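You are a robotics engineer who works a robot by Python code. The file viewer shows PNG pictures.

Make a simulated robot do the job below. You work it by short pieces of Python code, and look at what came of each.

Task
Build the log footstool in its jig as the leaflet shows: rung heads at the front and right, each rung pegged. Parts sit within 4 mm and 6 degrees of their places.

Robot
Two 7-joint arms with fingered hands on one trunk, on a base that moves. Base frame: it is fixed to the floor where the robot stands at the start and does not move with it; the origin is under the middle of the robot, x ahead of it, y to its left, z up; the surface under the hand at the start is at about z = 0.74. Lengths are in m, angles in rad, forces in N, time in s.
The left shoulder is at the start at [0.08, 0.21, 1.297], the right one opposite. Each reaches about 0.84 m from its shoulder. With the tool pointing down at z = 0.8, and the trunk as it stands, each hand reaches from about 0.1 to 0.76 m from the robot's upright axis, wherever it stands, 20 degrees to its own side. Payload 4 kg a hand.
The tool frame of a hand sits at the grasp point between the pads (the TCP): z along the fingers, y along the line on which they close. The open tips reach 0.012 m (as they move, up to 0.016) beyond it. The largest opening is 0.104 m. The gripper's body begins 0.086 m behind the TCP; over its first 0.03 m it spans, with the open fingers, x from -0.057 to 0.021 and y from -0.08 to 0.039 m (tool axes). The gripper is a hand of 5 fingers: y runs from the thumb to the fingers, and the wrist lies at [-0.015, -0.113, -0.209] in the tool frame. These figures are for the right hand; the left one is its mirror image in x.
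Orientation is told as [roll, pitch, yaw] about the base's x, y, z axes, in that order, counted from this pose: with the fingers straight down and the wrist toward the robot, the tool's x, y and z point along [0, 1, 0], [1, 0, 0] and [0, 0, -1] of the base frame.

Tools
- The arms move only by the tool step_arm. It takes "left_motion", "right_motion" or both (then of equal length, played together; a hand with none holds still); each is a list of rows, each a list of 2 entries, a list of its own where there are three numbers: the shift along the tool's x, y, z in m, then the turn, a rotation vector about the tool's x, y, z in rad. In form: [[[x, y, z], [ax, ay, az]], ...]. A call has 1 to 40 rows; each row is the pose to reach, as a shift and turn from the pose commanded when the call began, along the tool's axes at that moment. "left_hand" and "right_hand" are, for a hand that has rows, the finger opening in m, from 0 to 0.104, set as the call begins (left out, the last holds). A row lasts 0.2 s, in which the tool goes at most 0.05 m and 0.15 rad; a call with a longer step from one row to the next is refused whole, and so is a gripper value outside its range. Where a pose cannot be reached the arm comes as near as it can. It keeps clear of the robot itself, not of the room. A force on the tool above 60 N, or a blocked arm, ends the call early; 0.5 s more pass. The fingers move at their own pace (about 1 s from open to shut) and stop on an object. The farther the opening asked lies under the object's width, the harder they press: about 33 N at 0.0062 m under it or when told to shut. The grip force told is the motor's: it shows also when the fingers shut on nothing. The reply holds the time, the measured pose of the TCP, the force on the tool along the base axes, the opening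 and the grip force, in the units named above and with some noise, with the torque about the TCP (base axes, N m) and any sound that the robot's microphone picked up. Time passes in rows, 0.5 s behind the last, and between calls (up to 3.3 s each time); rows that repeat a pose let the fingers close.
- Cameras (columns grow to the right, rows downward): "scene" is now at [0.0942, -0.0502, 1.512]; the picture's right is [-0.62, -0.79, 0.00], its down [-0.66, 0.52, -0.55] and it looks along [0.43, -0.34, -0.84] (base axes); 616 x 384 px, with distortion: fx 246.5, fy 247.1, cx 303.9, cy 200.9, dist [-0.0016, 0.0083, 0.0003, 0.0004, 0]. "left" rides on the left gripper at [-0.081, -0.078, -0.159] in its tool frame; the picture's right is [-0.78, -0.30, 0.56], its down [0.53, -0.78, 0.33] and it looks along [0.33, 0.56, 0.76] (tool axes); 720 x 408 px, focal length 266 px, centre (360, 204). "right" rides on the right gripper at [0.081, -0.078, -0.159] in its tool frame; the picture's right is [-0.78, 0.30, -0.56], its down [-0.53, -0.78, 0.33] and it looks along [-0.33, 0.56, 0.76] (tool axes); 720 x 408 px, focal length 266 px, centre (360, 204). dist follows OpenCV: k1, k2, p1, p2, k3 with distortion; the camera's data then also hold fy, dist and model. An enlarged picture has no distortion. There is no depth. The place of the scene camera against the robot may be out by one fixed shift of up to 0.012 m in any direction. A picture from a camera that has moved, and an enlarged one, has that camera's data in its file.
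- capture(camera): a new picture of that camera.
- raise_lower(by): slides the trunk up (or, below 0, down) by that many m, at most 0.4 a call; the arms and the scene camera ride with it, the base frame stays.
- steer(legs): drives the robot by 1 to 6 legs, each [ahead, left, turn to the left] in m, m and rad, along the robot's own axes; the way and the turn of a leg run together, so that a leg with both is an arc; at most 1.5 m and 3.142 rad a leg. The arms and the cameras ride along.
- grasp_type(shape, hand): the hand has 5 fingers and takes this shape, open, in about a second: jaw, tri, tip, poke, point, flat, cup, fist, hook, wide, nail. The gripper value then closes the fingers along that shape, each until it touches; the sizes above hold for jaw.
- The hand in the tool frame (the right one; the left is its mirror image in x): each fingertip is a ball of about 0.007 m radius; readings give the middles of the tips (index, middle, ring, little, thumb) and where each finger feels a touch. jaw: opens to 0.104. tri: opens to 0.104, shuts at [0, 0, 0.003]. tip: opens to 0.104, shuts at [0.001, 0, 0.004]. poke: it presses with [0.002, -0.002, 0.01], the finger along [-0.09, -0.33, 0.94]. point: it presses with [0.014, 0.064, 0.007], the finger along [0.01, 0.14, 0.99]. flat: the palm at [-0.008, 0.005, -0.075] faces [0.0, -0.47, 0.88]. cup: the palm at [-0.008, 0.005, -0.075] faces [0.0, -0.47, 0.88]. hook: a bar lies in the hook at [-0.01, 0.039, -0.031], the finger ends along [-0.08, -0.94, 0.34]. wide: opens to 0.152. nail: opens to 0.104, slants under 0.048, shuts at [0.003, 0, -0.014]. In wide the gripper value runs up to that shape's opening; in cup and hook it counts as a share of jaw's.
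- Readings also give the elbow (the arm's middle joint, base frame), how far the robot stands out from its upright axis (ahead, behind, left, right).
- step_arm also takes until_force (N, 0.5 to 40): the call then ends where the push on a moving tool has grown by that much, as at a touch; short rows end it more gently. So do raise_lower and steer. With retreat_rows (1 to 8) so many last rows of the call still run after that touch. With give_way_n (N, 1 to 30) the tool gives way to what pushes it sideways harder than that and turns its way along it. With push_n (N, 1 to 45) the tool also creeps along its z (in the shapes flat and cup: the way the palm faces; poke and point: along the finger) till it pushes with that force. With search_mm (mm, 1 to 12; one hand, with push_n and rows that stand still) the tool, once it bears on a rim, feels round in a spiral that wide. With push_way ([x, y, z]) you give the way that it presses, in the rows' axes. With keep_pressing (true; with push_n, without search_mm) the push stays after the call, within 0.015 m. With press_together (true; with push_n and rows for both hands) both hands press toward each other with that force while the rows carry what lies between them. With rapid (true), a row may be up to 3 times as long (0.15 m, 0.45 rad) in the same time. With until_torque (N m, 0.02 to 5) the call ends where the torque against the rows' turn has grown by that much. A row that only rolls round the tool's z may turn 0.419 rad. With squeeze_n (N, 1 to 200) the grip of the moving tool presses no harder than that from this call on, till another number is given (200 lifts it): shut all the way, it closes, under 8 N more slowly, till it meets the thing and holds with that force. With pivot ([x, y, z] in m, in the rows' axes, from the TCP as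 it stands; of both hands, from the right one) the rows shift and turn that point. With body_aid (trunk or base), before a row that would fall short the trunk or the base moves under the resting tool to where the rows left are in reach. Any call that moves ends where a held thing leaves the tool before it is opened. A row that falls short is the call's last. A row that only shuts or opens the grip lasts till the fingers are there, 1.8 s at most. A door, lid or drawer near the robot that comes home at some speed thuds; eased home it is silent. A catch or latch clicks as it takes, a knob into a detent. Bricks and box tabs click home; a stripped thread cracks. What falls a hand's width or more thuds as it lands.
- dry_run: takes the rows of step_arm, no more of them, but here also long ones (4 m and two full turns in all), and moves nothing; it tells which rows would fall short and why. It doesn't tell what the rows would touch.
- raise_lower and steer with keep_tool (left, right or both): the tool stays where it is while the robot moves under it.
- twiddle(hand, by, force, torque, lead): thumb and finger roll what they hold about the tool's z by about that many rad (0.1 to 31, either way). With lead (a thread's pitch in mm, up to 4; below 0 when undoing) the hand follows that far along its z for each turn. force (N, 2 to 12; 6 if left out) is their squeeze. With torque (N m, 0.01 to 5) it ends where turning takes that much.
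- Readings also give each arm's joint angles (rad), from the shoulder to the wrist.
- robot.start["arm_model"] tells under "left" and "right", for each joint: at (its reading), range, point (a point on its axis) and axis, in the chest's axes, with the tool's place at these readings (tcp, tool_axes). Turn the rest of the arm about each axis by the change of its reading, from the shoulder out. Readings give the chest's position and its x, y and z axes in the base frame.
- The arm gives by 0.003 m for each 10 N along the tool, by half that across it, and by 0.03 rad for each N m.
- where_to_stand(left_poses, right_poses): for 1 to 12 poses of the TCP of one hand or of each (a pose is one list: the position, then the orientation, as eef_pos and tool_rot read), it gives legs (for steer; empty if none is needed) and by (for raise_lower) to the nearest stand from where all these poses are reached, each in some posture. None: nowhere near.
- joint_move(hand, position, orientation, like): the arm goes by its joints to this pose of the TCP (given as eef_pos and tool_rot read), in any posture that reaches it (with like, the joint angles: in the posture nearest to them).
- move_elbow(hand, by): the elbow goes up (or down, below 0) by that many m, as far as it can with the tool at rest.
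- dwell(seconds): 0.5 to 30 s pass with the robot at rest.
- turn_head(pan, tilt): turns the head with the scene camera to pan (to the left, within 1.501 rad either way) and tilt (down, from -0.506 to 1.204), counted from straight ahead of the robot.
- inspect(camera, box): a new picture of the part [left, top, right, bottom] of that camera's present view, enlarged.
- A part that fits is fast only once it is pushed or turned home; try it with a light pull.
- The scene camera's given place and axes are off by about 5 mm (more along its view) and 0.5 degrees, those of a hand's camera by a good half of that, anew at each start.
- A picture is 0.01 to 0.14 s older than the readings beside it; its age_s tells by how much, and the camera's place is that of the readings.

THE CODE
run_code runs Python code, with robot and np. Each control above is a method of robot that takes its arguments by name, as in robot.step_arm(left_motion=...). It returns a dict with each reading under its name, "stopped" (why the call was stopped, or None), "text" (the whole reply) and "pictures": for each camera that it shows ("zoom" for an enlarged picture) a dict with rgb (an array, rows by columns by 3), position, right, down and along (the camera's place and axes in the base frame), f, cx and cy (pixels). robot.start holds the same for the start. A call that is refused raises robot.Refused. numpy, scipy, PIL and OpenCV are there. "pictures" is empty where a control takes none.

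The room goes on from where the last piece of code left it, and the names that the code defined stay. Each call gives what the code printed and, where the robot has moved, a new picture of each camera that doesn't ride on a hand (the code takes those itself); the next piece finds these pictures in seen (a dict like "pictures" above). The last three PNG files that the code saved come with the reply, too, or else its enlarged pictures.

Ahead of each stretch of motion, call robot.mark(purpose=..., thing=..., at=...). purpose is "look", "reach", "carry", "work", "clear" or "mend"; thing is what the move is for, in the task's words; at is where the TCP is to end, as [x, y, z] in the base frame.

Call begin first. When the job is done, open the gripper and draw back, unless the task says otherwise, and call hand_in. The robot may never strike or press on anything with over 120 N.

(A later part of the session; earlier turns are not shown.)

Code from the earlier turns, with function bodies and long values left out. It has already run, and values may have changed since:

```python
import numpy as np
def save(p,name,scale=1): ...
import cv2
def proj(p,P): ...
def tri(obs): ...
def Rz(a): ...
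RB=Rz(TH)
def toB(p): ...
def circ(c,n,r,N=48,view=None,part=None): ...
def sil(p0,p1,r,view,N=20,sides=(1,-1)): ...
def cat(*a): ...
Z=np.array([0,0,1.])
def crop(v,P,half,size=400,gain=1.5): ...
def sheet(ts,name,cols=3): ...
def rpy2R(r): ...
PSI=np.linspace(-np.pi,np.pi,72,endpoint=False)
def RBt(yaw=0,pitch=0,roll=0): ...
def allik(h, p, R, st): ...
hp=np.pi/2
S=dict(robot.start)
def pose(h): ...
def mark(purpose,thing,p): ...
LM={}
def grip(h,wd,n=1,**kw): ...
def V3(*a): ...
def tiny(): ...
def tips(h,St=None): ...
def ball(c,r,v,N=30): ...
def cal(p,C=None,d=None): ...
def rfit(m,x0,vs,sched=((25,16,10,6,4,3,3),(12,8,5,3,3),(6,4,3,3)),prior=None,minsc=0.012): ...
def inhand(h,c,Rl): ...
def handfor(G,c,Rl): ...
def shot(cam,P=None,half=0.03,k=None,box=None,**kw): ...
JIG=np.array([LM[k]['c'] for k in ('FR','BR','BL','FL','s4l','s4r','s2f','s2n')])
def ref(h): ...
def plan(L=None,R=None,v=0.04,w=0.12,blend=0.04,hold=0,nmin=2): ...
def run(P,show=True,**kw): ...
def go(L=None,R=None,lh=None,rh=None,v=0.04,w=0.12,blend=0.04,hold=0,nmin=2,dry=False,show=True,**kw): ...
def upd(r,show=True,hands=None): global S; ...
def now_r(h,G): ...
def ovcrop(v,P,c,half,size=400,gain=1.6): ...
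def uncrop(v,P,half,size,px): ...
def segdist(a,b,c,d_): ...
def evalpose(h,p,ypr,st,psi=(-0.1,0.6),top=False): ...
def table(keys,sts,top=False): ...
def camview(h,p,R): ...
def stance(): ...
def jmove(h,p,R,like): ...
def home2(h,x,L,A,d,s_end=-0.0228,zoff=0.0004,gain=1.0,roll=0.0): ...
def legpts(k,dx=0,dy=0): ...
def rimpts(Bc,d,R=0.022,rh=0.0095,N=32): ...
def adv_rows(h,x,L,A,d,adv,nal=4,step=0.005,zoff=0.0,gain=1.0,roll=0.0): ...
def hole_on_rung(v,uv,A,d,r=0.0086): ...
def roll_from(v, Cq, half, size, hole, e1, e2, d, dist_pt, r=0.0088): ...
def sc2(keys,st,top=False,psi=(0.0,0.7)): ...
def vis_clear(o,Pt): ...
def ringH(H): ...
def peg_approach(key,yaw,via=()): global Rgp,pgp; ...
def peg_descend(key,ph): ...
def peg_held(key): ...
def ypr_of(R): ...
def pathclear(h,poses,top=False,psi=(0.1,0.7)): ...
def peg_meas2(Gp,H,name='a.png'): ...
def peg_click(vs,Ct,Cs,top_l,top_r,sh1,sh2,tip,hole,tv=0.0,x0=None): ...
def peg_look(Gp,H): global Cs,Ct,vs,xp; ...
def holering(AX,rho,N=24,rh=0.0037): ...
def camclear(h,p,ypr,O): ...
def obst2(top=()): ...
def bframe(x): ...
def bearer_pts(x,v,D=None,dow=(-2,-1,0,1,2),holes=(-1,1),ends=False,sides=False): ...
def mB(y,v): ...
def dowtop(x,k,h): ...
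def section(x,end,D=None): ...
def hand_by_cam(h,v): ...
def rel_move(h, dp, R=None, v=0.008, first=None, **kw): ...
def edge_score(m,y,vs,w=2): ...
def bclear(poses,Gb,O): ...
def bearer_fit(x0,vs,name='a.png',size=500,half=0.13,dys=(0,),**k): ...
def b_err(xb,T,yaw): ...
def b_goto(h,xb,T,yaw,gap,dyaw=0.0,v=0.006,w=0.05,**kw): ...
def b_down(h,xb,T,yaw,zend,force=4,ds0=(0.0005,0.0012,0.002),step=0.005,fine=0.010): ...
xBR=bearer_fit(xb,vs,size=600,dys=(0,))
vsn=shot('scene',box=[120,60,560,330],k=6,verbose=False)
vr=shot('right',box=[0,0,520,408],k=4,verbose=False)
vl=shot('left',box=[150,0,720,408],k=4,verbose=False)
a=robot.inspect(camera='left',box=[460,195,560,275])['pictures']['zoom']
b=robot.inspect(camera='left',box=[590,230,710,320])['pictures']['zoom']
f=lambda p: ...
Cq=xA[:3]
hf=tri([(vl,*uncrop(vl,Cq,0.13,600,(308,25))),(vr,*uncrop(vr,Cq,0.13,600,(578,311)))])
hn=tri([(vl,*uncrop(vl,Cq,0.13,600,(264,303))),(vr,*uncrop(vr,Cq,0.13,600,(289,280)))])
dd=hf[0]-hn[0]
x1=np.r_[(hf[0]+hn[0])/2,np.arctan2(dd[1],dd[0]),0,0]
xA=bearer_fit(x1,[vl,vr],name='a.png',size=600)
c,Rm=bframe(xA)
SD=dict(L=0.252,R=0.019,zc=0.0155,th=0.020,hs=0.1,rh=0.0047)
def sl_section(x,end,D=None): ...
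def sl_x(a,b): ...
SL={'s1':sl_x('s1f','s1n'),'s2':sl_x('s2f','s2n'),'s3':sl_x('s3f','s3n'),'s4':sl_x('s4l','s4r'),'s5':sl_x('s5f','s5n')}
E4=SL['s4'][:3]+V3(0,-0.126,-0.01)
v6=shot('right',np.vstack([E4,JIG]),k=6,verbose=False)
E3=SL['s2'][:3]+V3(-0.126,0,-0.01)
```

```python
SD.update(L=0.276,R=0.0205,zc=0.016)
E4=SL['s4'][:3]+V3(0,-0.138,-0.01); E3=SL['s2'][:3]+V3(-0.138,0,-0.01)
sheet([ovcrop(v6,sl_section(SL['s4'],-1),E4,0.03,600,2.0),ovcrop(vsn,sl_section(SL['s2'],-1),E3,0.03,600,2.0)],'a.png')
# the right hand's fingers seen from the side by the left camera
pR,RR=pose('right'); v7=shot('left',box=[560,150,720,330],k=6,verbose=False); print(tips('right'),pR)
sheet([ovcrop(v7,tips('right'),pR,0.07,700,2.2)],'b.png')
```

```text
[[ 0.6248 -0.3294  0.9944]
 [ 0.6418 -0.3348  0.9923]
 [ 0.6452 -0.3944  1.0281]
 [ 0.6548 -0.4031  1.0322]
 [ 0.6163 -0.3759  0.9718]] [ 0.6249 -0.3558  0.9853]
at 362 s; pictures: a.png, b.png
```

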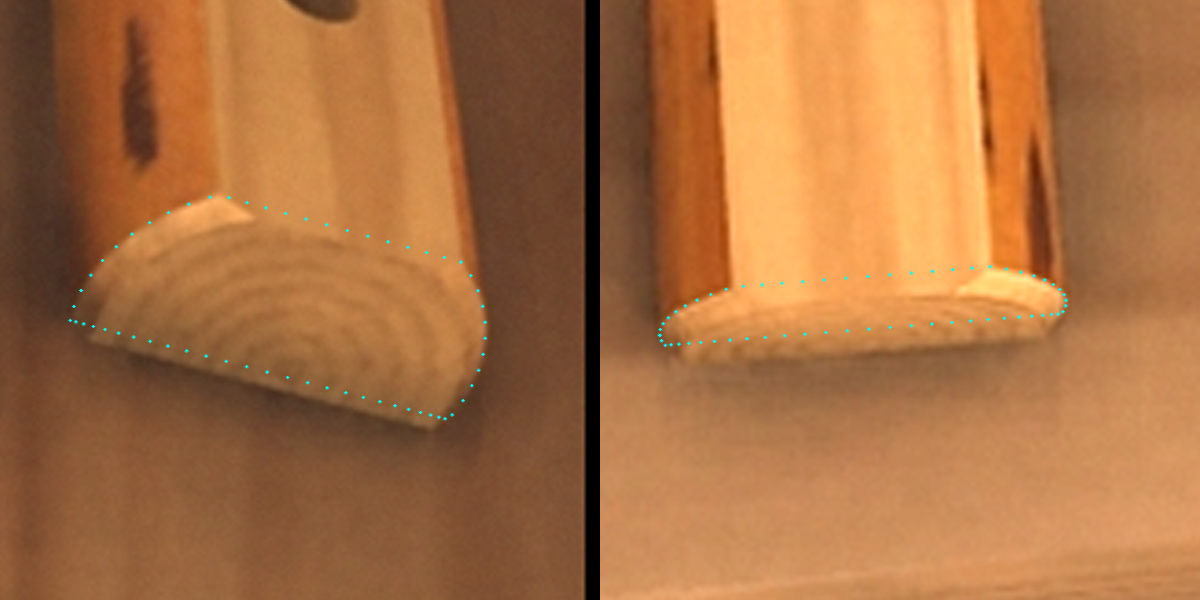

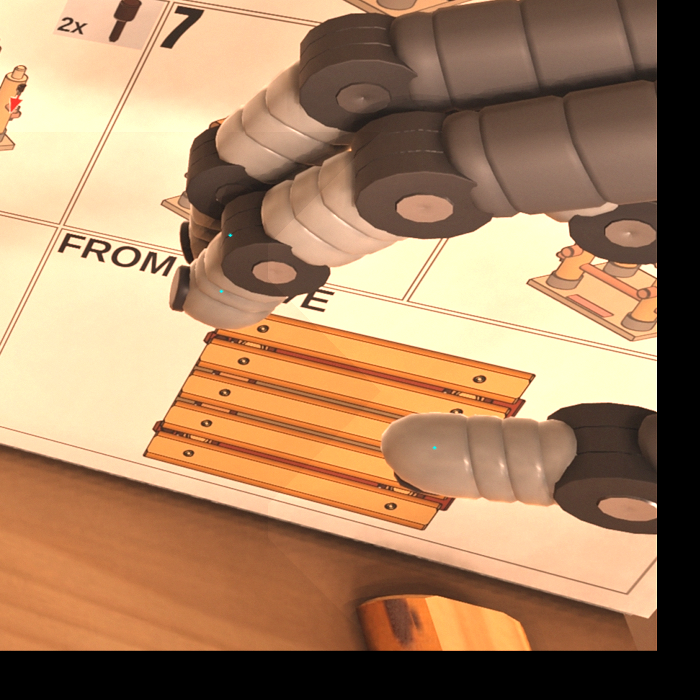

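```python
st=stance(); res_=[]
Pv=np.array([[0.406,0.2555,0.995],[0.59,0.2555,0.995],[0.406,0.0555,1.0],[0.59,0.0555,1.0],[0.431,0.2555,0.95]])
for u_ in (0.40,0.45,0.5):
  for v_ in (0.38,0.42):
    for z_ in (0.96,1.0,1.04):
      for yaw in (-0.2,-0.4,-0.6,-0.8):
        for pt_ in (0,-0.2,-0.4):
          for rl in (-0.45,-0.2,0):
            cv=camview('left',V3(u_,v_,z_),RBt(yaw,pt_,rl)); uv=proj(cv,Pv)
            if (uv[:,0]>690).any() or (uv[:,1]<20).any() or (uv[:,1]>390).any() or ((uv[:,0]<420)&(uv[:,1]>130)).any(): continue
            e=evalpose('left',(u_,v_,z_),(yaw,pt_,rl),st,psi=(0.1,0.7),top=True)
            if e is None or e[1]<0.7 or e[0]<0.35: continue
            q=V3(0.5,0.2555,0.99)-cv['position']; res_.append((round(float(np.degrees(np.arctan2(-q[2],np.hypot(q[0],q[1]))))),round(float(np.degrees(np.arctan2(q[1],q[0])))),(u_,v_,z_,yaw,pt_,rl),np.round(uv[:2]).tolist(),np.round(e[:3],2)))
res_.sort(key=lambda t:t[1]); print(len(res_))
for r_ in res_[:14]: print(r_)
RA=RBt(hp-0.0025,-0.29,0); pgA=V3(0.588,-0.2399,0.7606)-RA@V3(0,0,0.0035)
table([('pickA','right',pgA,(hp,-0.29,0)),('upA','right',(0.56,-0.1,1.06),(hp,-0.29,0)),('plA','right',(0.497,0.2545,0.968),(hp,-0.29,0)),('hovA','right',(0.497,0.2545,1.02),(hp,-0.29,0))],[tuple(np.round(st,2).tolist())],top=True); tiny()
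```

```text
3
(25, -38, (0.4, 0.42, 1.0, -0.2, -0.4, -0.45), [[528.0, 165.0], [412.0, 125.0]], array([0.36, 1.18, 0.17]))
(34, -34, (0.4, 0.38, 1.0, -0.2, -0.2, -0.45), [[492.0, 178.0], [382.0, 106.0]], array([0.37, 1.42, 0.16]))
(20, -32, (0.4, 0.38, 0.96, -0.2, -0.4, -0.45), [[492.0, 140.0], [381.0, 107.0]], array([0.43, 1.28, 0.16]))
                    (0.09, -0.09, 0.0, 1.31) 
pickA r             m0.65/0.75 q4 0.3 c0.338 
upA r               m0.51/0.95 q4 1.5 c0.271 
plA r               m1.20/1.21 q4 0.7 c0.089 
hovA r              m1.09/1.13 q4 0.8 c0.123
at 362 s; pictures: t.png
```

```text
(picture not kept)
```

```python
Oboth=obst2(top=(0.0555,0.2555)); Oright=obst2(top=(0.0555,))
def armrows(h,p,ypr,st,O,psis=(-0.2,0,0.2,0.4,0.6,0.8,1.0)):
    r=allik(h,V3(*p),RBt(*ypr),st)
    if r is None: return 'far'
    q,El,mg,W=r; out=[]
    for ps_ in psis:
        i=np.argmin(abs(PSI-ps_)); out.append('%.3f'%min(segdist(El[i],W,a_,b_)-r_-0.045 for a_,b_,r_ in O))
    return 'q4 %.2f '%q[0,3]+' '.join(out)+' hand '+str([float(a) for a in camclear(h,p,ypr,O)])
for v_ in (0.118,0.135):
    for pt_ in (0.05,0.12,0.2):
        for rl in (0,-0.12):
            print(v_,pt_,rl,'both ',armrows('left',(0.6985,v_,0.755),(0,pt_,rl),st,Oboth)); print('              right',armrows('left',(0.6985,v_,0.755),(0,pt_,rl),st,Oright))
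def psi_now(h):
    p,R=pose(h); q,El,mg,W=allik(h,p,R,stance()); i=np.argmin(np.linalg.norm(El-toB(S[h+'_elbow']),axis=1)); return PSI[i]
print(psi_now('left'),psi_now('right')); tiny()
```

```text
0.118 0.05 0 both  q4 0.76 0.008 0.011 0.011 0.011 0.011 0.011 0.011 hand [-0.008, -0.012, 0.036, 0.011]
              right q4 0.76 0.008 0.011 0.011 0.011 0.011 0.011 0.011 hand [-0.008, -0.012, 0.036, 0.011]
0.118 0.05 -0.12 both  q4 0.73 0.023 0.031 0.031 0.026 0.021 0.015 0.013 hand [-0.017, -0.008, 0.051, 0.031]
              right q4 0.73 0.023 0.032 0.036 0.036 0.031 0.028 0.029 hand [-0.017, -0.008, 0.051, 0.035]
0.118 0.12 0 both  q4 0.69 0.011 0.013 0.014 0.015 0.015 0.015 0.015 hand [-0.002, 0.001, 0.04, 0.015]
              right q4 0.69 0.011 0.013 0.014 0.015 0.015 0.015 0.015 hand [-0.002, 0.001, 0.04, 0.015]
0.118 0.12 -0.12 both  q4 0.67 0.028 0.033 0.032 0.029 0.026 0.022 0.019 hand [-0.008, 0.006, 0.055, 0.034]
              right q4 0.67 0.028 0.035 0.037 0.038 0.037 0.034 0.033 hand [-0.008, 0.006, 0.055, 0.038]
0.118 0.2 0 both  q4 0.60 0.014 0.016 0.018 0.020 0.021 0.022 0.023 hand [0.009, 0.017, 0.046, 0.023]
              right q4 0.60 0.014 0.016 0.018 0.020 0.021 0.022 0.023 hand [0.009, 0.017, 0.046, 0.023]
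0.118 0.2 -0.12 both  q4 0.57 0.033 0.037 0.035 0.032 0.030 0.028 0.027 hand [0.006, 0.023, 0.06, 0.04]
              right q4 0.57 0.033 0.037 0.039 0.042 0.040 0.038 0.037 hand [0.006, 0.023, 0.06, 0.044]
0.135 0.05 0 both  q4 0.75 0.020 0.027 0.028 0.028 0.024 0.019 0.017 hand [-0.012, -0.008, 0.05, 0.028]
              right q4 0.75 0.020 0.027 0.028 0.028 0.028 0.028 0.028 hand [-0.012, -0.008, 0.05, 0.028]
0.135 0.05 -0.12 both  q4 0.72 0.014 0.014 0.014 0.013 0.009 0.006 0.004 hand [-0.011, -0.0, 0.045, 0.014]
              right q4 0.72 0.027 0.026 0.026 0.023 0.021 0.019 0.017 hand [-0.011, -0.0, 0.045, 0.027]
0.135 0.12 0 both  q4 0.69 0.024 0.029 0.030 0.031 0.031 0.026 0.024 hand [-0.005, 0.004, 0.053, 0.031]
              right q4 0.69 0.024 0.029 0.030 0.031 0.031 0.031 0.031 hand [-0.005, 0.004, 0.053, 0.031]
0.135 0.12 -0.12 both  q4 0.66 0.017 0.017 0.016 0.015 0.013 0.011 0.009 hand [-0.003, 0.011, 0.049, 0.017]
              right q4 0.66 0.034 0.032 0.029 0.025 0.023 0.021 0.019 hand [-0.003, 0.011, 0.051, 0.036]
0.135 0.2 0 both  q4 0.59 0.028 0.031 0.033 0.035 0.037 0.034 0.032 hand [0.006, 0.02, 0.058, 0.038]
              right q4 0.59 0.028 0.031 0.033 0.035 0.037 0.037 0.038 hand [0.006, 0.02, 0.058, 0.038]
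0.135 0.2 -0.12 both  q4 0.56 0.023 0.021 0.020 0.018 0.016 0.015 0.014 hand [0.01, 0.027, 0.054, 0.024]
              right q4 0.56 0.039 0.036 0.034 0.030 0.027 0.025 0.025 hand [0.01, 0.027, 0.059, 0.048]
0.34906585039886595 0.43633231299858233
at 362 s; pictures: t.png
```

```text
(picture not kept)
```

```python
RA=RBt(hp-0.0025,-0.29,-0.08); MA=V3(0.582,-0.2399,0.7606); pgA=MA-RA@V3(0,0,0.0035)
PKL=(V3(0.41,0.40,0.985),RBt(-0.2,-0.35,-0.45))
WL=[(V3(0.63,0.03,1.055),RBt(0.35,-0.15,-0.45),0.08),(V3(0.61,0.30,1.05),RBt(0.0,-0.25,-0.45),0.08),PKL]
WR=[(pgA+V3(0,-0.005,0.085),RA,0.03),(pgA+Z*0.04,RA)]
P=plan(L=WL,R=WR,v=0.04)
for h in P:
    out=[]
    for p_,R_ in P[h][::2]:
        q,El,mg,W=allik(h,p_,R_,st); i=np.argmin(abs(PSI-0.4)); out.append(np.r_[q[i,[1,3,5]],mg[i],min(segdist(El[i],W,a_,b_)-r_-0.045 for a_,b_,r_ in Oright)])
    print(h); print(np.round(np.array(out).T,2))
go(L=WL,R=WR,dry=True); go(R=WR+[(pgA,RA)],dry=True); tiny()
```

```text
left
[[ 0.47  0.45  0.47  0.48  0.5   0.56  0.62  0.6   0.59  0.61]
 [ 1.92  1.99  1.99  1.96  1.89  1.73  1.55  1.47  1.38  1.27]
 [-1.77 -1.61 -1.41 -1.26 -1.19 -1.22 -1.32 -1.45 -1.62 -1.74]
 [ 0.24  0.4   0.58  0.61  0.67  0.63  0.52  0.33  0.16  0.09]
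 [ 0.08  0.09  0.11  0.13  0.13  0.14  0.16  0.19  0.22  0.25]]
right
[[ 0.84  0.8   0.76  0.72  0.67  0.64  0.6   0.58  0.57  0.57]
 [ 0.84  0.87  0.9   0.92  0.94  0.95  0.96  0.94  0.86  0.79]
 [-1.69 -1.68 -1.65 -1.63 -1.6  -1.56 -1.53 -1.48 -1.44 -1.41]
 [ 0.31  0.33  0.35  0.38  0.41  0.44  0.48  0.52  0.57  0.6 ]
 [ 0.46  0.46  0.45  0.44  0.43  0.42  0.41  0.4   0.39  0.39]]
dry 20 rows: every row is in reach
left 
dry 10 rows: every row is in reach
right
at 362 s; pictures: scene, t.png
```

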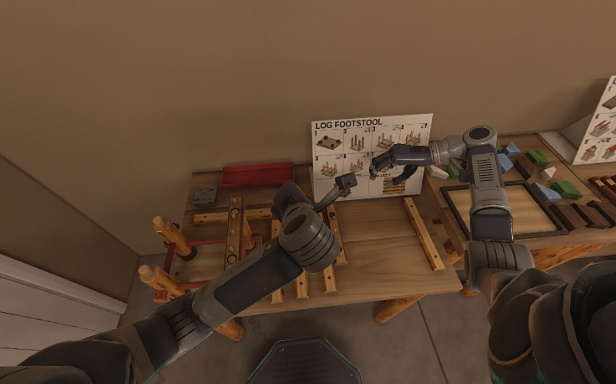

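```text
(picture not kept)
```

```python
PKL=(V3(0.42,0.39,0.985),RBt(-0.17,-0.33,-0.45)); WL[-1]=PKL
mark('reach','bearer',pgA); go(L=WL,R=WR,rh=0.05,v=0.04); print(S['left_joint angles'],S['right_joint angles'])
vr=shot('right',box=[0,0,520,408],k=4,verbose=False); ph,Rh=hand_by_cam('right',vr); print(len(vr['M']['obs']),ph,ypr_of(Rh),pose('right')[0]-ph)
print(np.array(S['right_fingertips']))
sheet([ovcrop(vr,bearer_pts(xA,vr)[0],MA,0.09,600,1.9)],'a.png'); save(robot.capture(camera='left')['pictures']['left'],'left.png',1)
```

```text
t=367.4  
   l [0.4181 0.3917 0.9849] ypr [-0.167 -0.334 -0.453] F [ 0.2 -0.1  0. ] M [ 0.01  0.   -0.03] w 0.0193 g 0.0 elb [0.16 0.26 1.03]
   r [ 0.5806 -0.2382  0.804 ] ypr [ 1.563 -0.29  -0.077] F [-0.2 -0.9  0. ] M [-0.01 -0.01 -0.02] w 0.0499 g 0.1 elb [ 0.28 -0.38  1.04]
     off target (mm) [-1.9  1.7 -0.1]
     off target (mm) [-1.2  2.7  0.1]
[1.573, 0.506, -0.384, 1.328, 1.295, -1.85, -0.97] [0.581, 0.564, -0.661, 0.791, 1.307, -1.414, -1.92]
7 [ 0.5788 -0.2439  0.8076] [ 1.5619 -0.2881 -0.0743] [ 0.0017  0.0057 -0.0036]
[[ 0.0094  0.0318  0.0039]
 [-0.0096  0.0318  0.0047]
 [-0.025  -0.0071 -0.0553]
 [-0.0361 -0.0095 -0.0628]
 [-0.0005 -0.0329  0.0026]]
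at 367 s; pictures: scene, a.png, left.png
```

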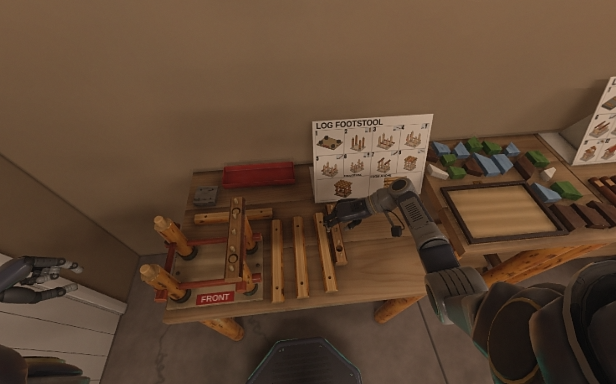

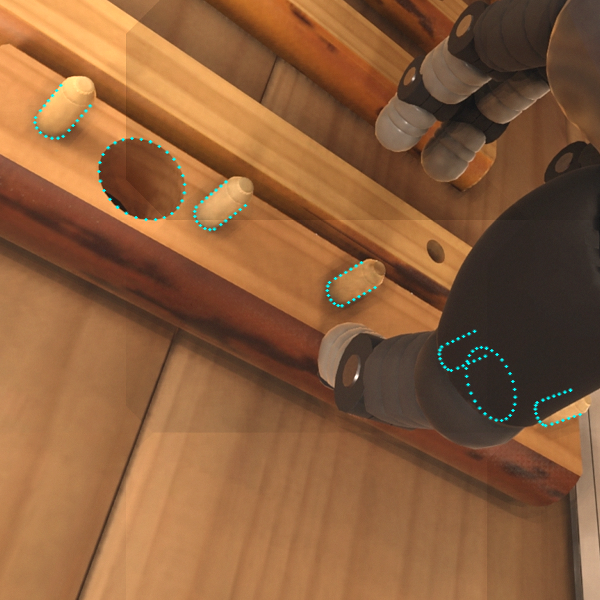

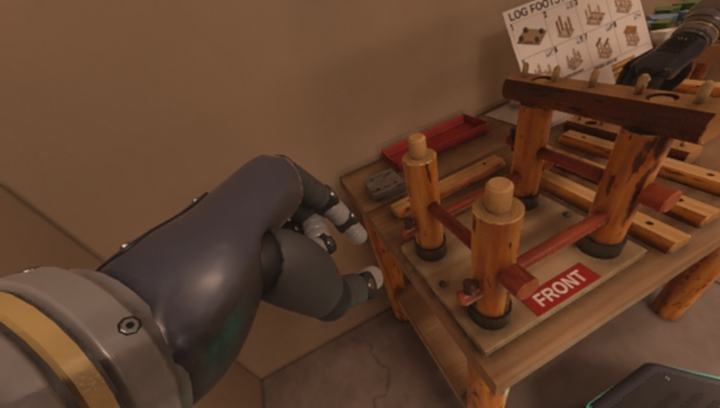

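```python
print(vr['M']['d'],list(vr['M']['obs']))
vsn=shot('scene',np.vstack([JIG,MA+V3(0.12,-0.05,0.05)]),k=6,verbose=True)
T=tips('right'); Pp=np.vstack([ball(T[i],0.0072,vr,16)[0] for i in (0,1,4)]); Ps=np.vstack([ball(T[i],0.0072,vsn,16)[0] for i in (0,1,4)])
sheet([ovcrop(vr,Pp,pose('right')[0],0.05,600,1.9),ovcrop(vsn,np.vstack([Ps,bearer_pts(xA,vsn)[0]]),pose('right')[0],0.07,600,1.9)],'a.png')
```

```text
[ 0.0005  0.0005  0.0008  0.0005 -0.0008 -0.0016] ['s1f', 's1n', 's2n', 's3f', 's3n', 's4l', 'bAn']
  reg scene ['s1f', 's1n', 's2f', 's2n', 's3f', 's3n', 's4r', 's4l', 'bAn', 'BL'] [-0.   0.1 -0.   0.1  0.  -0.1] res 0.12
at 367 s; pictures: a.png
```

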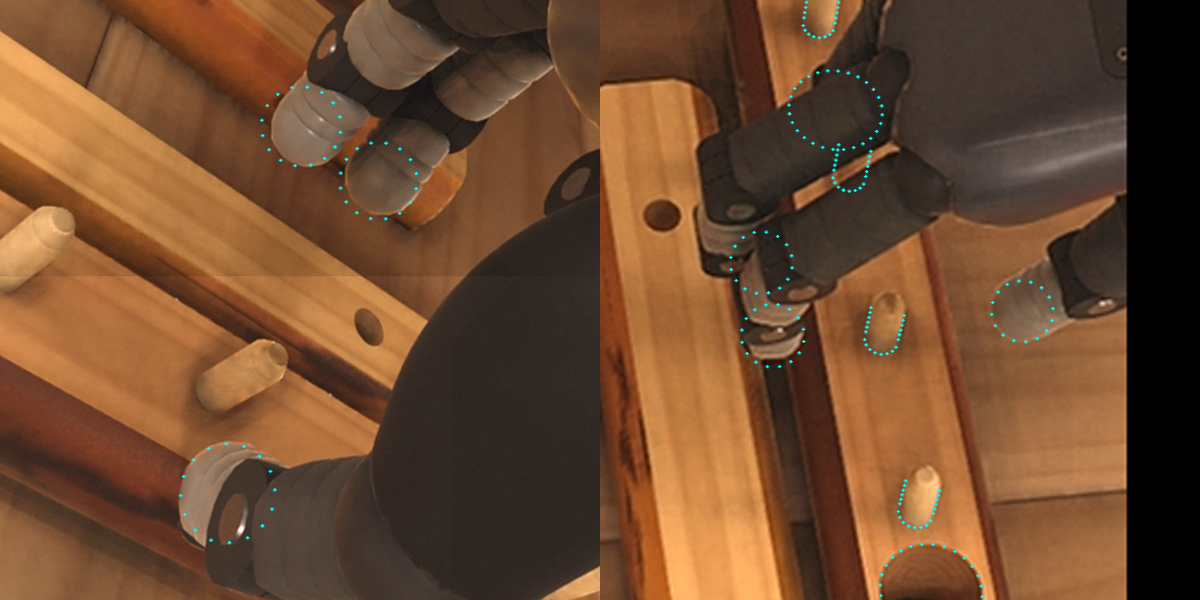

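```python
def hand_by_cam(h,v):
    M=v['M']; v0=cal(M,None,np.zeros(6)); fr=lambda w: np.c_[w['right'],w['down'],w['along']]; D=fr(v)@fr(v0).T
    St=M['S']; p=toB(St[h+'_eef_pos']); R=RB.T@rpy2R(St[h+'_tool_rot']); return v['position']+D@(p-v0['position']),D@R
ph,Rh=hand_by_cam('right',vr); print(ph,pose('right')[0])
dp=pgA+V3(0,0.0005,0)-ph; print(dp)
rel_move('right',dp,R=RA,first=dp+Z*0.02,v=0.008,until_force=3)
vr=shot('right',box=[0,0,520,408],k=4,verbose=False); ph,Rh=hand_by_cam('right',vr); T=tips('right')+ph-pose('right')[0]; print(T[[0,1,4]])
ax_=V3(0,-0.2387,0.7563); print('angles',np.degrees([np.arctan2(t[2]-ax_[2],abs(t[1]-ax_[1])) for t in T[[0,1,4]]]),'gaps',[round(np.hypot(t[1]-ax_[1],t[2]-ax_[2])-0.0282,4) for t in T[[0,1,4]]])
sheet([crop(vr,pose('right')[0],0.06,600,1.9)],'a.png')
```

```text
[ 0.5814 -0.2379  0.8036] [ 0.5806 -0.2382  0.804 ]
[ 0.0003 -0.0025 -0.0397]
t=369.7  
   r [ 0.5809 -0.2403  0.7639] ypr [ 1.575 -0.287 -0.083] F [-0.9 -0.3  0.2] M [0.04 0.01 0.01] w 0.0499 g 0.1 elb [ 0.3  -0.38  1.05]
     off target (mm) [-0.6  1.7 -0.4]
[[ 0.5726 -0.2089  0.7682]
 [ 0.5916 -0.209   0.769 ]
 [ 0.5827 -0.2715  0.7519]]
angles [21.8178 23.1409 -7.5611] gaps [np.float64(0.0039), np.float64(0.0041), np.float64(0.0049)]
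at 370 s; pictures: scene, a.png
```

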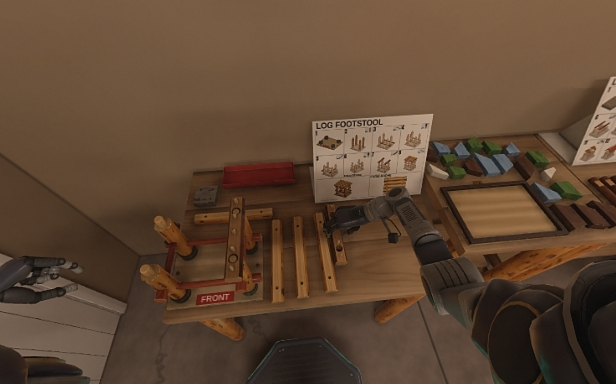

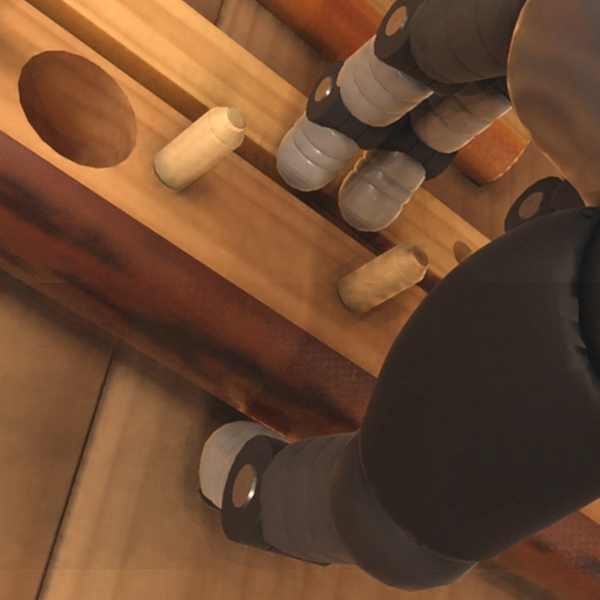

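```python
grip('right',0.0,squeeze_n=12)
for k in ('bAf','bAn'): LM[k]['gone']=True
GA=inhand('right',*bframe(xA)); TL=V3(0.4975,0.2558,0); yawL=0.002
r0=ref('right'); mark('carry','bearer',V3(0.491,0.2545,0.968))
run({'right':[(r0[0]+Z*s+V3(0,-s*0.1,0),r0[1]) for s in (0.002,0.007,0.016,0.028)]})
x0=now_r('right',GA); print(x0)
vs=[shot('right',box=[0,0,520,408],k=4,verbose=False),shot('scene',np.vstack([JIG,x0[:3]+V3(0.12,-0.03,0),x0[:3]-V3(0.12,0.03,0)]),k=6,verbose=False)]
xb=bearer_fit(x0,vs,size=600,dys=(-0.02,0,0.02))
```

```text
t=370.8  {'right_mean force': [-0.06, 0.1, 0.01], 'right_touch': [[0.009, 0.0196, 0.0046], [-0.0093, 0.0195, 0.0039], None, None, [-0.0001, -0.0199, 0.0036]]}
   r [ 0.5811 -0.2406  0.7641] ypr [ 1.575 -0.287 -0.083] F [-0.3 -0.9 -0.1] M [-0.05 -0.04  0.05] w 0.0377 g 12.2 elb [ 0.3  -0.38  1.05]
t=372.9  {'right_touch': [[0.008, 0.0183, 0.004], [-0.0088, 0.0195, 0.0044], None, None, [-0.0003, -0.0213, 0.0041]]}
   r [ 0.5817 -0.2429  0.7916] ypr [ 1.575 -0.287 -0.083] F [ 0.7 -0.2 -0.1] M [-0.    0.01 -0.01] w 0.0347 g 12.0 elb [ 0.29 -0.39  1.05]
     off target (mm) [ 0.6  1.1 -0.5]
[ 0.5886 -0.241   0.7988 -0.0025 -0.0013 -0.0004]
bearer [ 0.5883 -0.2411  0.7984 -0.0005  0.01    0.0175] [94, 91]
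at 373 s; pictures: scene, a.png
```

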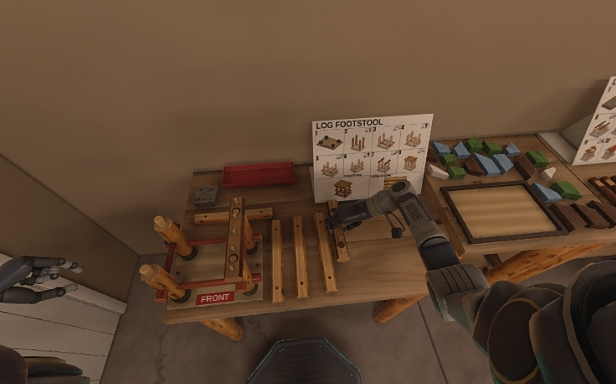

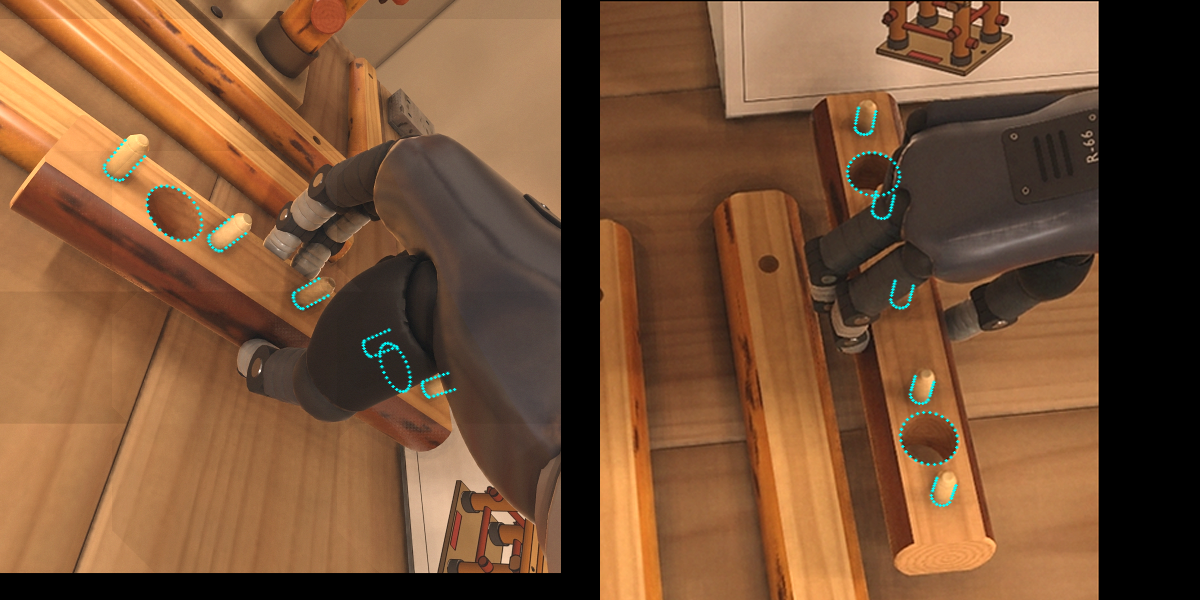

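```python
GA=inhand('right',*bframe(xb))
vl=shot('left',box=[360,40,720,360],k=5,verbose=False); vsn=shot('scene',np.vstack([JIG,V3(0.42,0.27,0.98),V3(0.58,0.27,0.98)]),k=6,verbose=False)
def tenon(k,vs):
    def m(y,v): c=V3(y[0],y[1],y[2]); return cat(circ(c,Z,0.0217,20,v,('near',1.9)),sil(c+Z*0.004,c+Z*0.024,0.0108,v,8),circ(c,Z,0.0108,8,v,('near',1.2)))
    return rfit(m,np.r_[LM[k]['c'][:2],0.9452],vs,sched=((8,5,3,3),),prior=[.002,.002,.001])
tF=tenon('FL',[vl,vsn]); tB=tenon('BL',[vl,vsn]); print(tF,tB)
TL=(tF+tB)/2*V3(1,1,0); yawL=np.arctan2(tB[1]-tF[1],tB[0]-tF[0])
hb=lambda c_: handfor(GA,V3(*c_),Rz(yawL))
W=[(*hb((0.575,-0.20,0.93)),0.06),(*hb((0.535,-0.07,1.06)),0.06),(*hb((TL[0]+0.003,TL[1]-0.03,1.05)),0.025),hb((TL[0],TL[1],1.013))]
Pl=plan(R=W,v=0.035)['right']; print(np.array(bclear(Pl,GA,Oright))); r=go(R=W+[hb((TL[0],TL[1],0.974))],dry=True)
if 'every row is in reach' in r['text']:
    run({'right':Pl}); x0=now_r('right',GA); print(x0)
    def views3(c,ex=0.13):
        return [shot('right',box=[0,0,520,408],k=4,verbose=False),shot('scene',np.vstack([JIG,c+V3(ex,0.03,0.02),c-V3(ex,-0.03,-0.02)]),k=6,verbose=False),shot('left',box=[330,0,720,360],k=5,verbose=False)]
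    vs=views3(x0[:3]); print([len(v['M']['obs']) for v in vs]); xb=bearer_fit(x0,vs,size=500,dys=(-0.02,0,0.02)); b_err(xb,TL,yawL)
```

```text
inliers [(20, 44), (32, 44)]
  inliers [(25, 44), (39, 44)]
[0.4304 0.2558 0.9446] [0.5626 0.2561 0.9448]
[0.229 0.221 0.211 0.205 0.199 0.19  0.17  0.147 0.128 0.111 0.09  0.064 0.039 0.024 0.03  0.051 0.079 0.07  0.047 0.023 0.008 0.003]
dry 21 rows: every row is in reach
right 
t=378.1  {'right_touch': [[0.0084, 0.0192, 0.0044], [-0.0093, 0.0192, 0.0047], None, None, [0.0005, -0.0201, 0.0034]]}
   r [0.4899 0.2519 1.0045] ypr [ 1.577 -0.268 -0.091] F [-0.2 -0.1 -0.3] M [-0.02  0.02 -0.01] w 0.0347 g 12.6 elb [ 0.38 -0.19  1.12]
     off target (mm) [-0.1 -2.1 -1.6]
[ 0.4964  0.2538  1.0114 -0.0008  0.0022 -0.0014]
[1, 4, 4]
bearer [ 0.4974  0.2549  1.0119  0.0259  0.0284 -0.0299] [48, 71, 67]
  hole bottoms minus tenon tops (mm) [array([ 0.1, -3.5,  8.8]), array([-0. , -0.4,  5.1])] yaw err 0.024 pitch 0.028 roll -0.030
at 378 s; pictures: scene, a.png
```

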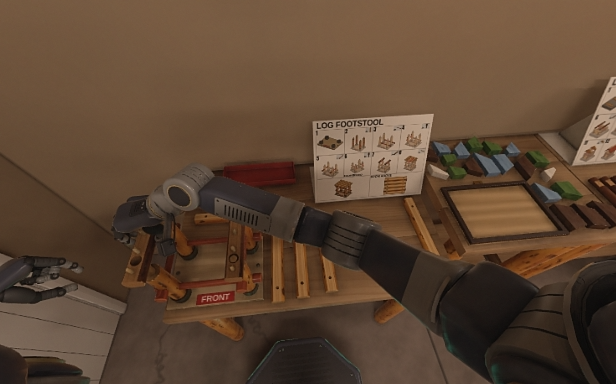

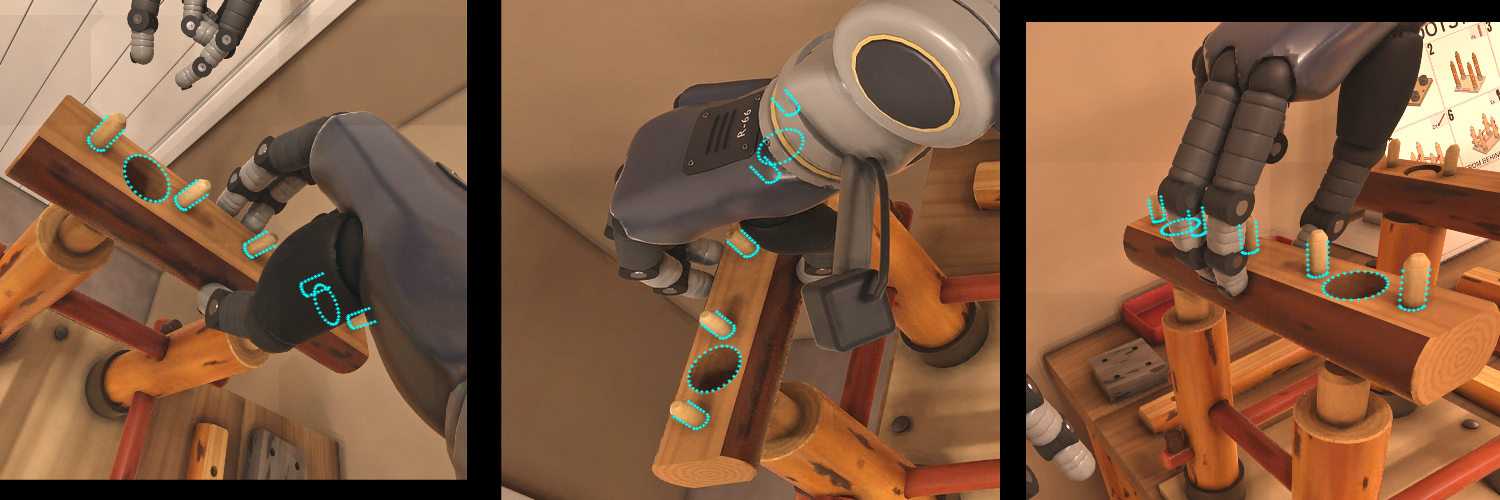

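```python
GA=inhand('right',*bframe(xb)); b_goto('right',xb,TL,yawL,0.003,v=0.004,w=0.02)
x0=now_r('right',GA); vs=views3(x0[:3]); xb=bearer_fit(x0,vs,name=None,dys=(-0.01,0,0.01)); b_err(xb,TL,yawL)
def edges_b(x):
    c,Rm=bframe(x); s=np.linspace(-0.11,0.11,23)[:,None]; return np.vstack([c+s*Rm[:,0]+k*0.0147*Rm[:,1] for k in (-1,1)])
sheet([ovcrop(v,np.vstack([bearer_pts(xb,v)[0][::2],section(xb,1)[::2],section(xb,-1)[::2],edges_b(xb)]),xb[:3],0.13,640,1.9) for v in (vs[0],vs[2])],'a.png')
```

```text
t=380.0  {'right_touch': [[0.0096, 0.019, 0.004], [-0.0091, 0.019, 0.0052], None, None, [-0.0003, -0.0196, 0.0038]]}
   r [0.4888 0.2533 1.0012] ypr [ 1.561 -0.301 -0.122] F [-0.2 -0.6 -1.4] M [ 0.02  0.03 -0.02] w 0.0347 g 11.8 elb [ 0.38 -0.2   1.11]
     off target (mm) [-0.5 -1.1  0.1]
bearer [ 0.4962  0.2564  1.0074 -0.0046  0.0139  0.0148] [30, 68, 95]
  hole bottoms minus tenon tops (mm) [array([-0.7,  1.4,  3.3]), array([-0.7,  0.5,  1.5])] yaw err -0.007 pitch 0.014 roll 0.015
at 380 s; pictures: scene, a.png
```

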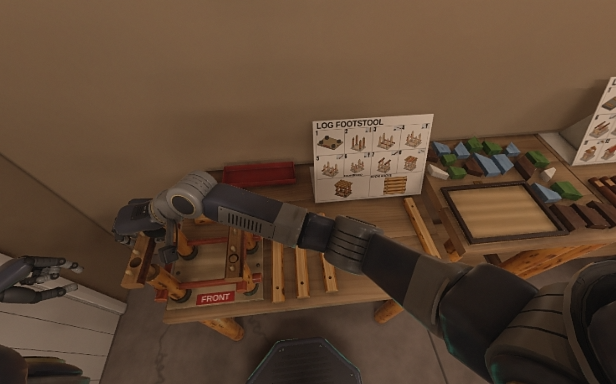

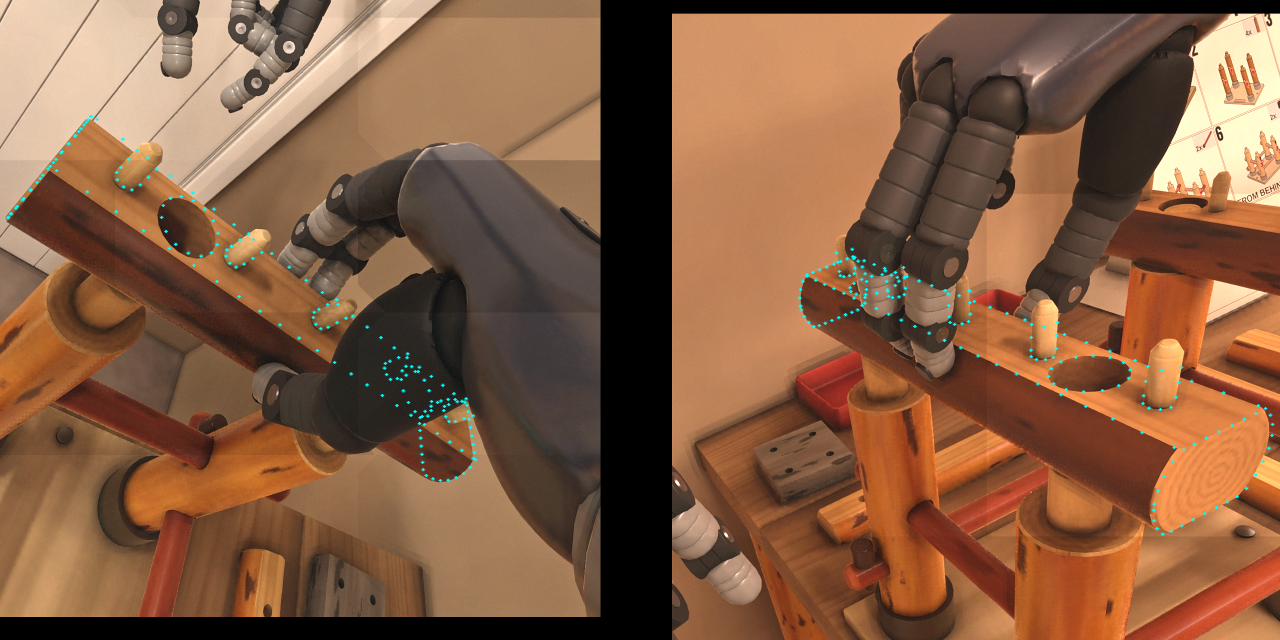

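```python
GA=inhand('right',*bframe(xb)); mark('carry','bearer',pose('right')[0]-Z*0.032)
r=b_down('right',xb,TL,yawL,0.9758-0.0035,force=5)
x0=now_r('right',GA); print(x0); vs=views3(x0[:3]); xb=bearer_fit(x0,vs,name=None,dys=(-0.01,0,0.01)); b_err(xb,TL,yawL)
sheet([ovcrop(v,np.vstack([bearer_pts(xb,v)[0][::2],section(xb,1)[::2],section(xb,-1)[::2]]),xb[:3],0.13,640,1.9) for v in (vs[0],vs[2])],'a.png')
```

```text
t=382.6  {'right_touch': [[0.0088, 0.02, 0.0048], [-0.009, 0.019, 0.0064], None, None, [-0.0003, -0.0196, 0.0045]]}
   r [0.4906 0.2549 0.9698] ypr [ 1.579 -0.289 -0.139] F [ 0.2 -1.2  3.4] M [ 0.02 -0.06  0.02] w 0.035 g 11.9 elb [ 0.37 -0.19  1.1 ]
     off target (mm) [1.2 1.7 3.8]
[ 0.4979  0.2581  0.9761  0.0084 -0.0024  0.0028]
bearer [ 0.497   0.2569  0.9762  0.0092 -0.0036 -0.0033] [85, 28, 93]
  hole bottoms minus tenon tops (mm) [array([  0.7,   0.5, -29. ]), array([  0.7,   1.4, -28.6])] yaw err 0.007 pitch -0.004 roll -0.003
at 383 s; pictures: scene, a.png
```

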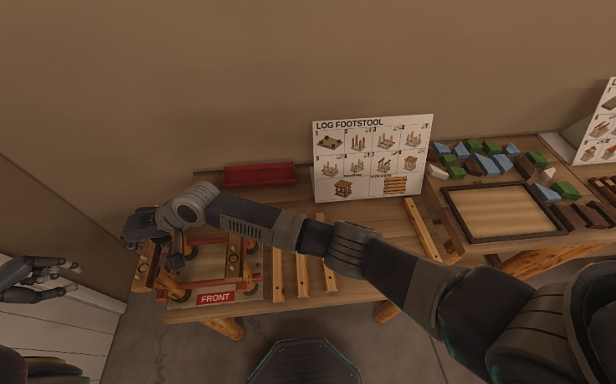

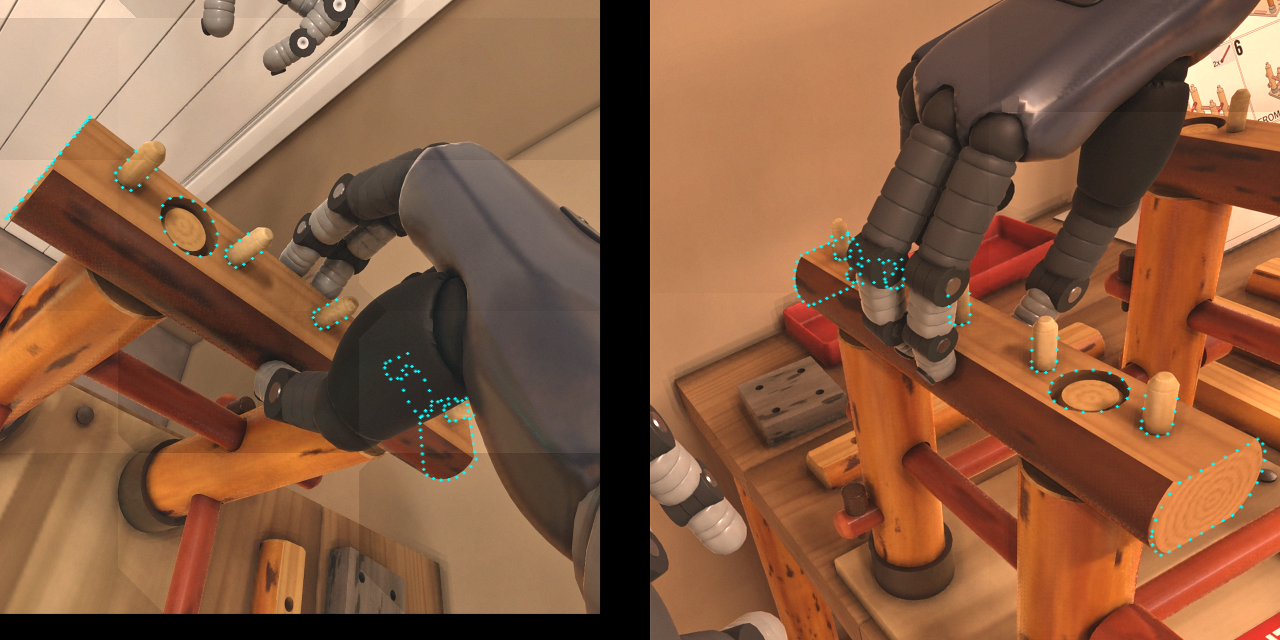

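```python
r0=ref('right'); mark('work','bearer',r0[0])
run({'right':[(r0[0]+V3(-0.0002,-0.0007,0.0005),r0[1]),(r0[0]+V3(-0.0003,-0.0012,0.001),r0[1])]})
PKR=(V3(0.52,-0.11,0.935),RBt(hp-0.02,-0.12,0)); r0=ref('right'); p,R=pose('right')
W=[(p+V3(0,-0.004,0.075),R,0.03),(V3(0.505,0.0,1.045),PKR[1],0.06),PKR]
Pl=plan(R=W,v=0.035)['right']; print([float(min(camclear('right',p_,ypr_of(R_),Oboth))) for p_,R_ in Pl]); print(np.round([p_ for p_,R_ in Pl],3).T)
tiny()
```

```text
t=383.3  {'right_touch': [[0.0092, 0.0207, 0.0037], [-0.0095, 0.0186, 0.006], None, None, [-0.0005, -0.0197, 0.0033]]}
   r [0.4905 0.2544 0.9699] ypr [ 1.579 -0.289 -0.139] F [-0.1 -0.6  3.2] M [ 0.03 -0.02  0.  ] w 0.0348 g 12.4 elb [ 0.37 -0.2   1.1 ]
     off target (mm) [0.8 1.5 1. ]
[0.023, 0.042, 0.072, 0.097, 0.111, 0.111, 0.098, 0.09, 0.089, 0.091, 0.092, 0.093, 0.095, 0.103, 0.11, 0.116, 0.119]
[[ 0.49   0.49   0.491  0.492  0.494  0.496  0.498  0.5    0.501  0.504  0.506  0.509  0.512  0.515  0.518  0.519  0.52 ]
 [ 0.253  0.253  0.25   0.225  0.193  0.16   0.127  0.095  0.062  0.03  -0.001 -0.029 -0.052 -0.075 -0.095 -0.106 -0.11 ]
 [ 0.976  0.996  1.026  1.045  1.045  1.045  1.045  1.045  1.045  1.042  1.032  1.015  0.993  0.97   0.95   0.939  0.935]]
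at 383 s; pictures: scene, t.png
```

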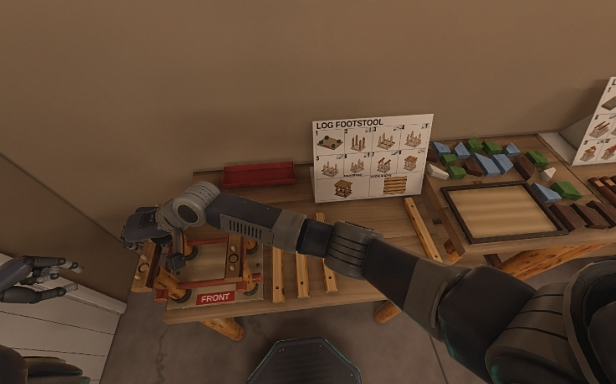

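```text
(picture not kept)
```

```python
mark('clear','bearer',PKR[0]); run({'right':[(r0[0]+Z*0.001,r0[1])]+Pl},right_hand=0.051)
mark('reach','slat',V3(0.6985,0.135,0.757)); upd(robot.grasp_type(shape='tri',hand='left'),True,['left'])
vs=[shot('right',box=[0,0,560,408],k=5,verbose=False),shot('scene',np.vstack([JIG,V3(0.38,0.29,1.0),V3(0.61,0.29,1.0)]),k=6,verbose=False),shot('left',box=[330,0,720,360],k=5,verbose=False)]
print([len(v['M']['obs']) for v in vs])
xBL=bearer_fit(xb,vs,name='a.png'); xBR=bearer_fit(xBR,vs,name='b.png')
def dowels(x): c,Rm=bframe(x); a=Rm[:,0]*np.sign(Rm[0,0]); return np.array([c+a*k*0.046 for k in (-2,-1,0,1,2)])
DL,DR=dowels(xBL),dowels(xBR); print(DL,DR,np.linalg.norm(DL-DR,axis=1))
```

```text
t=388.0  
   r [ 0.518  -0.1117  0.935 ] ypr [ 1.551 -0.114  0.001] F [-0.4  0.2  0.1] M [-0.02  0.01 -0.02] w 0.0511 g 0.0 elb [ 0.27 -0.37  1.03]
     off target (mm) [-2.  -1.7 -0. ]
t=388.9  
   l [0.4181 0.3919 0.9847] ypr [-0.167 -0.334 -0.453] F [-1.  -0.7 -0.2] M [-0.03  0.01 -0.02] w 0.0965 g 0.0 elb [0.16 0.25 1.04]
[6, 6, 4]
bearer [ 0.4967  0.2566  0.9764  0.0078 -0.0017  0.0005] [69, 111, 116]
bearer [0.4983 0.0548 0.9763 3.1429 0.0012 0.0018] [112, 109, 116]
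[[0.4047 0.2559 0.9762]
 [0.4507 0.2562 0.9763]
 [0.4967 0.2566 0.9764]
 [0.5427 0.257  0.9765]
 [0.5887 0.2573 0.9766]] [[0.4063 0.0546 0.9762]
 [0.4523 0.0547 0.9763]
 [0.4983 0.0548 0.9763]
 [0.5443 0.0548 0.9764]
 [0.5903 0.0549 0.9764]] [0.2013 0.2016 0.2019 0.2022 0.2024]
at 413 s; pictures: scene, a.png, b.png
```

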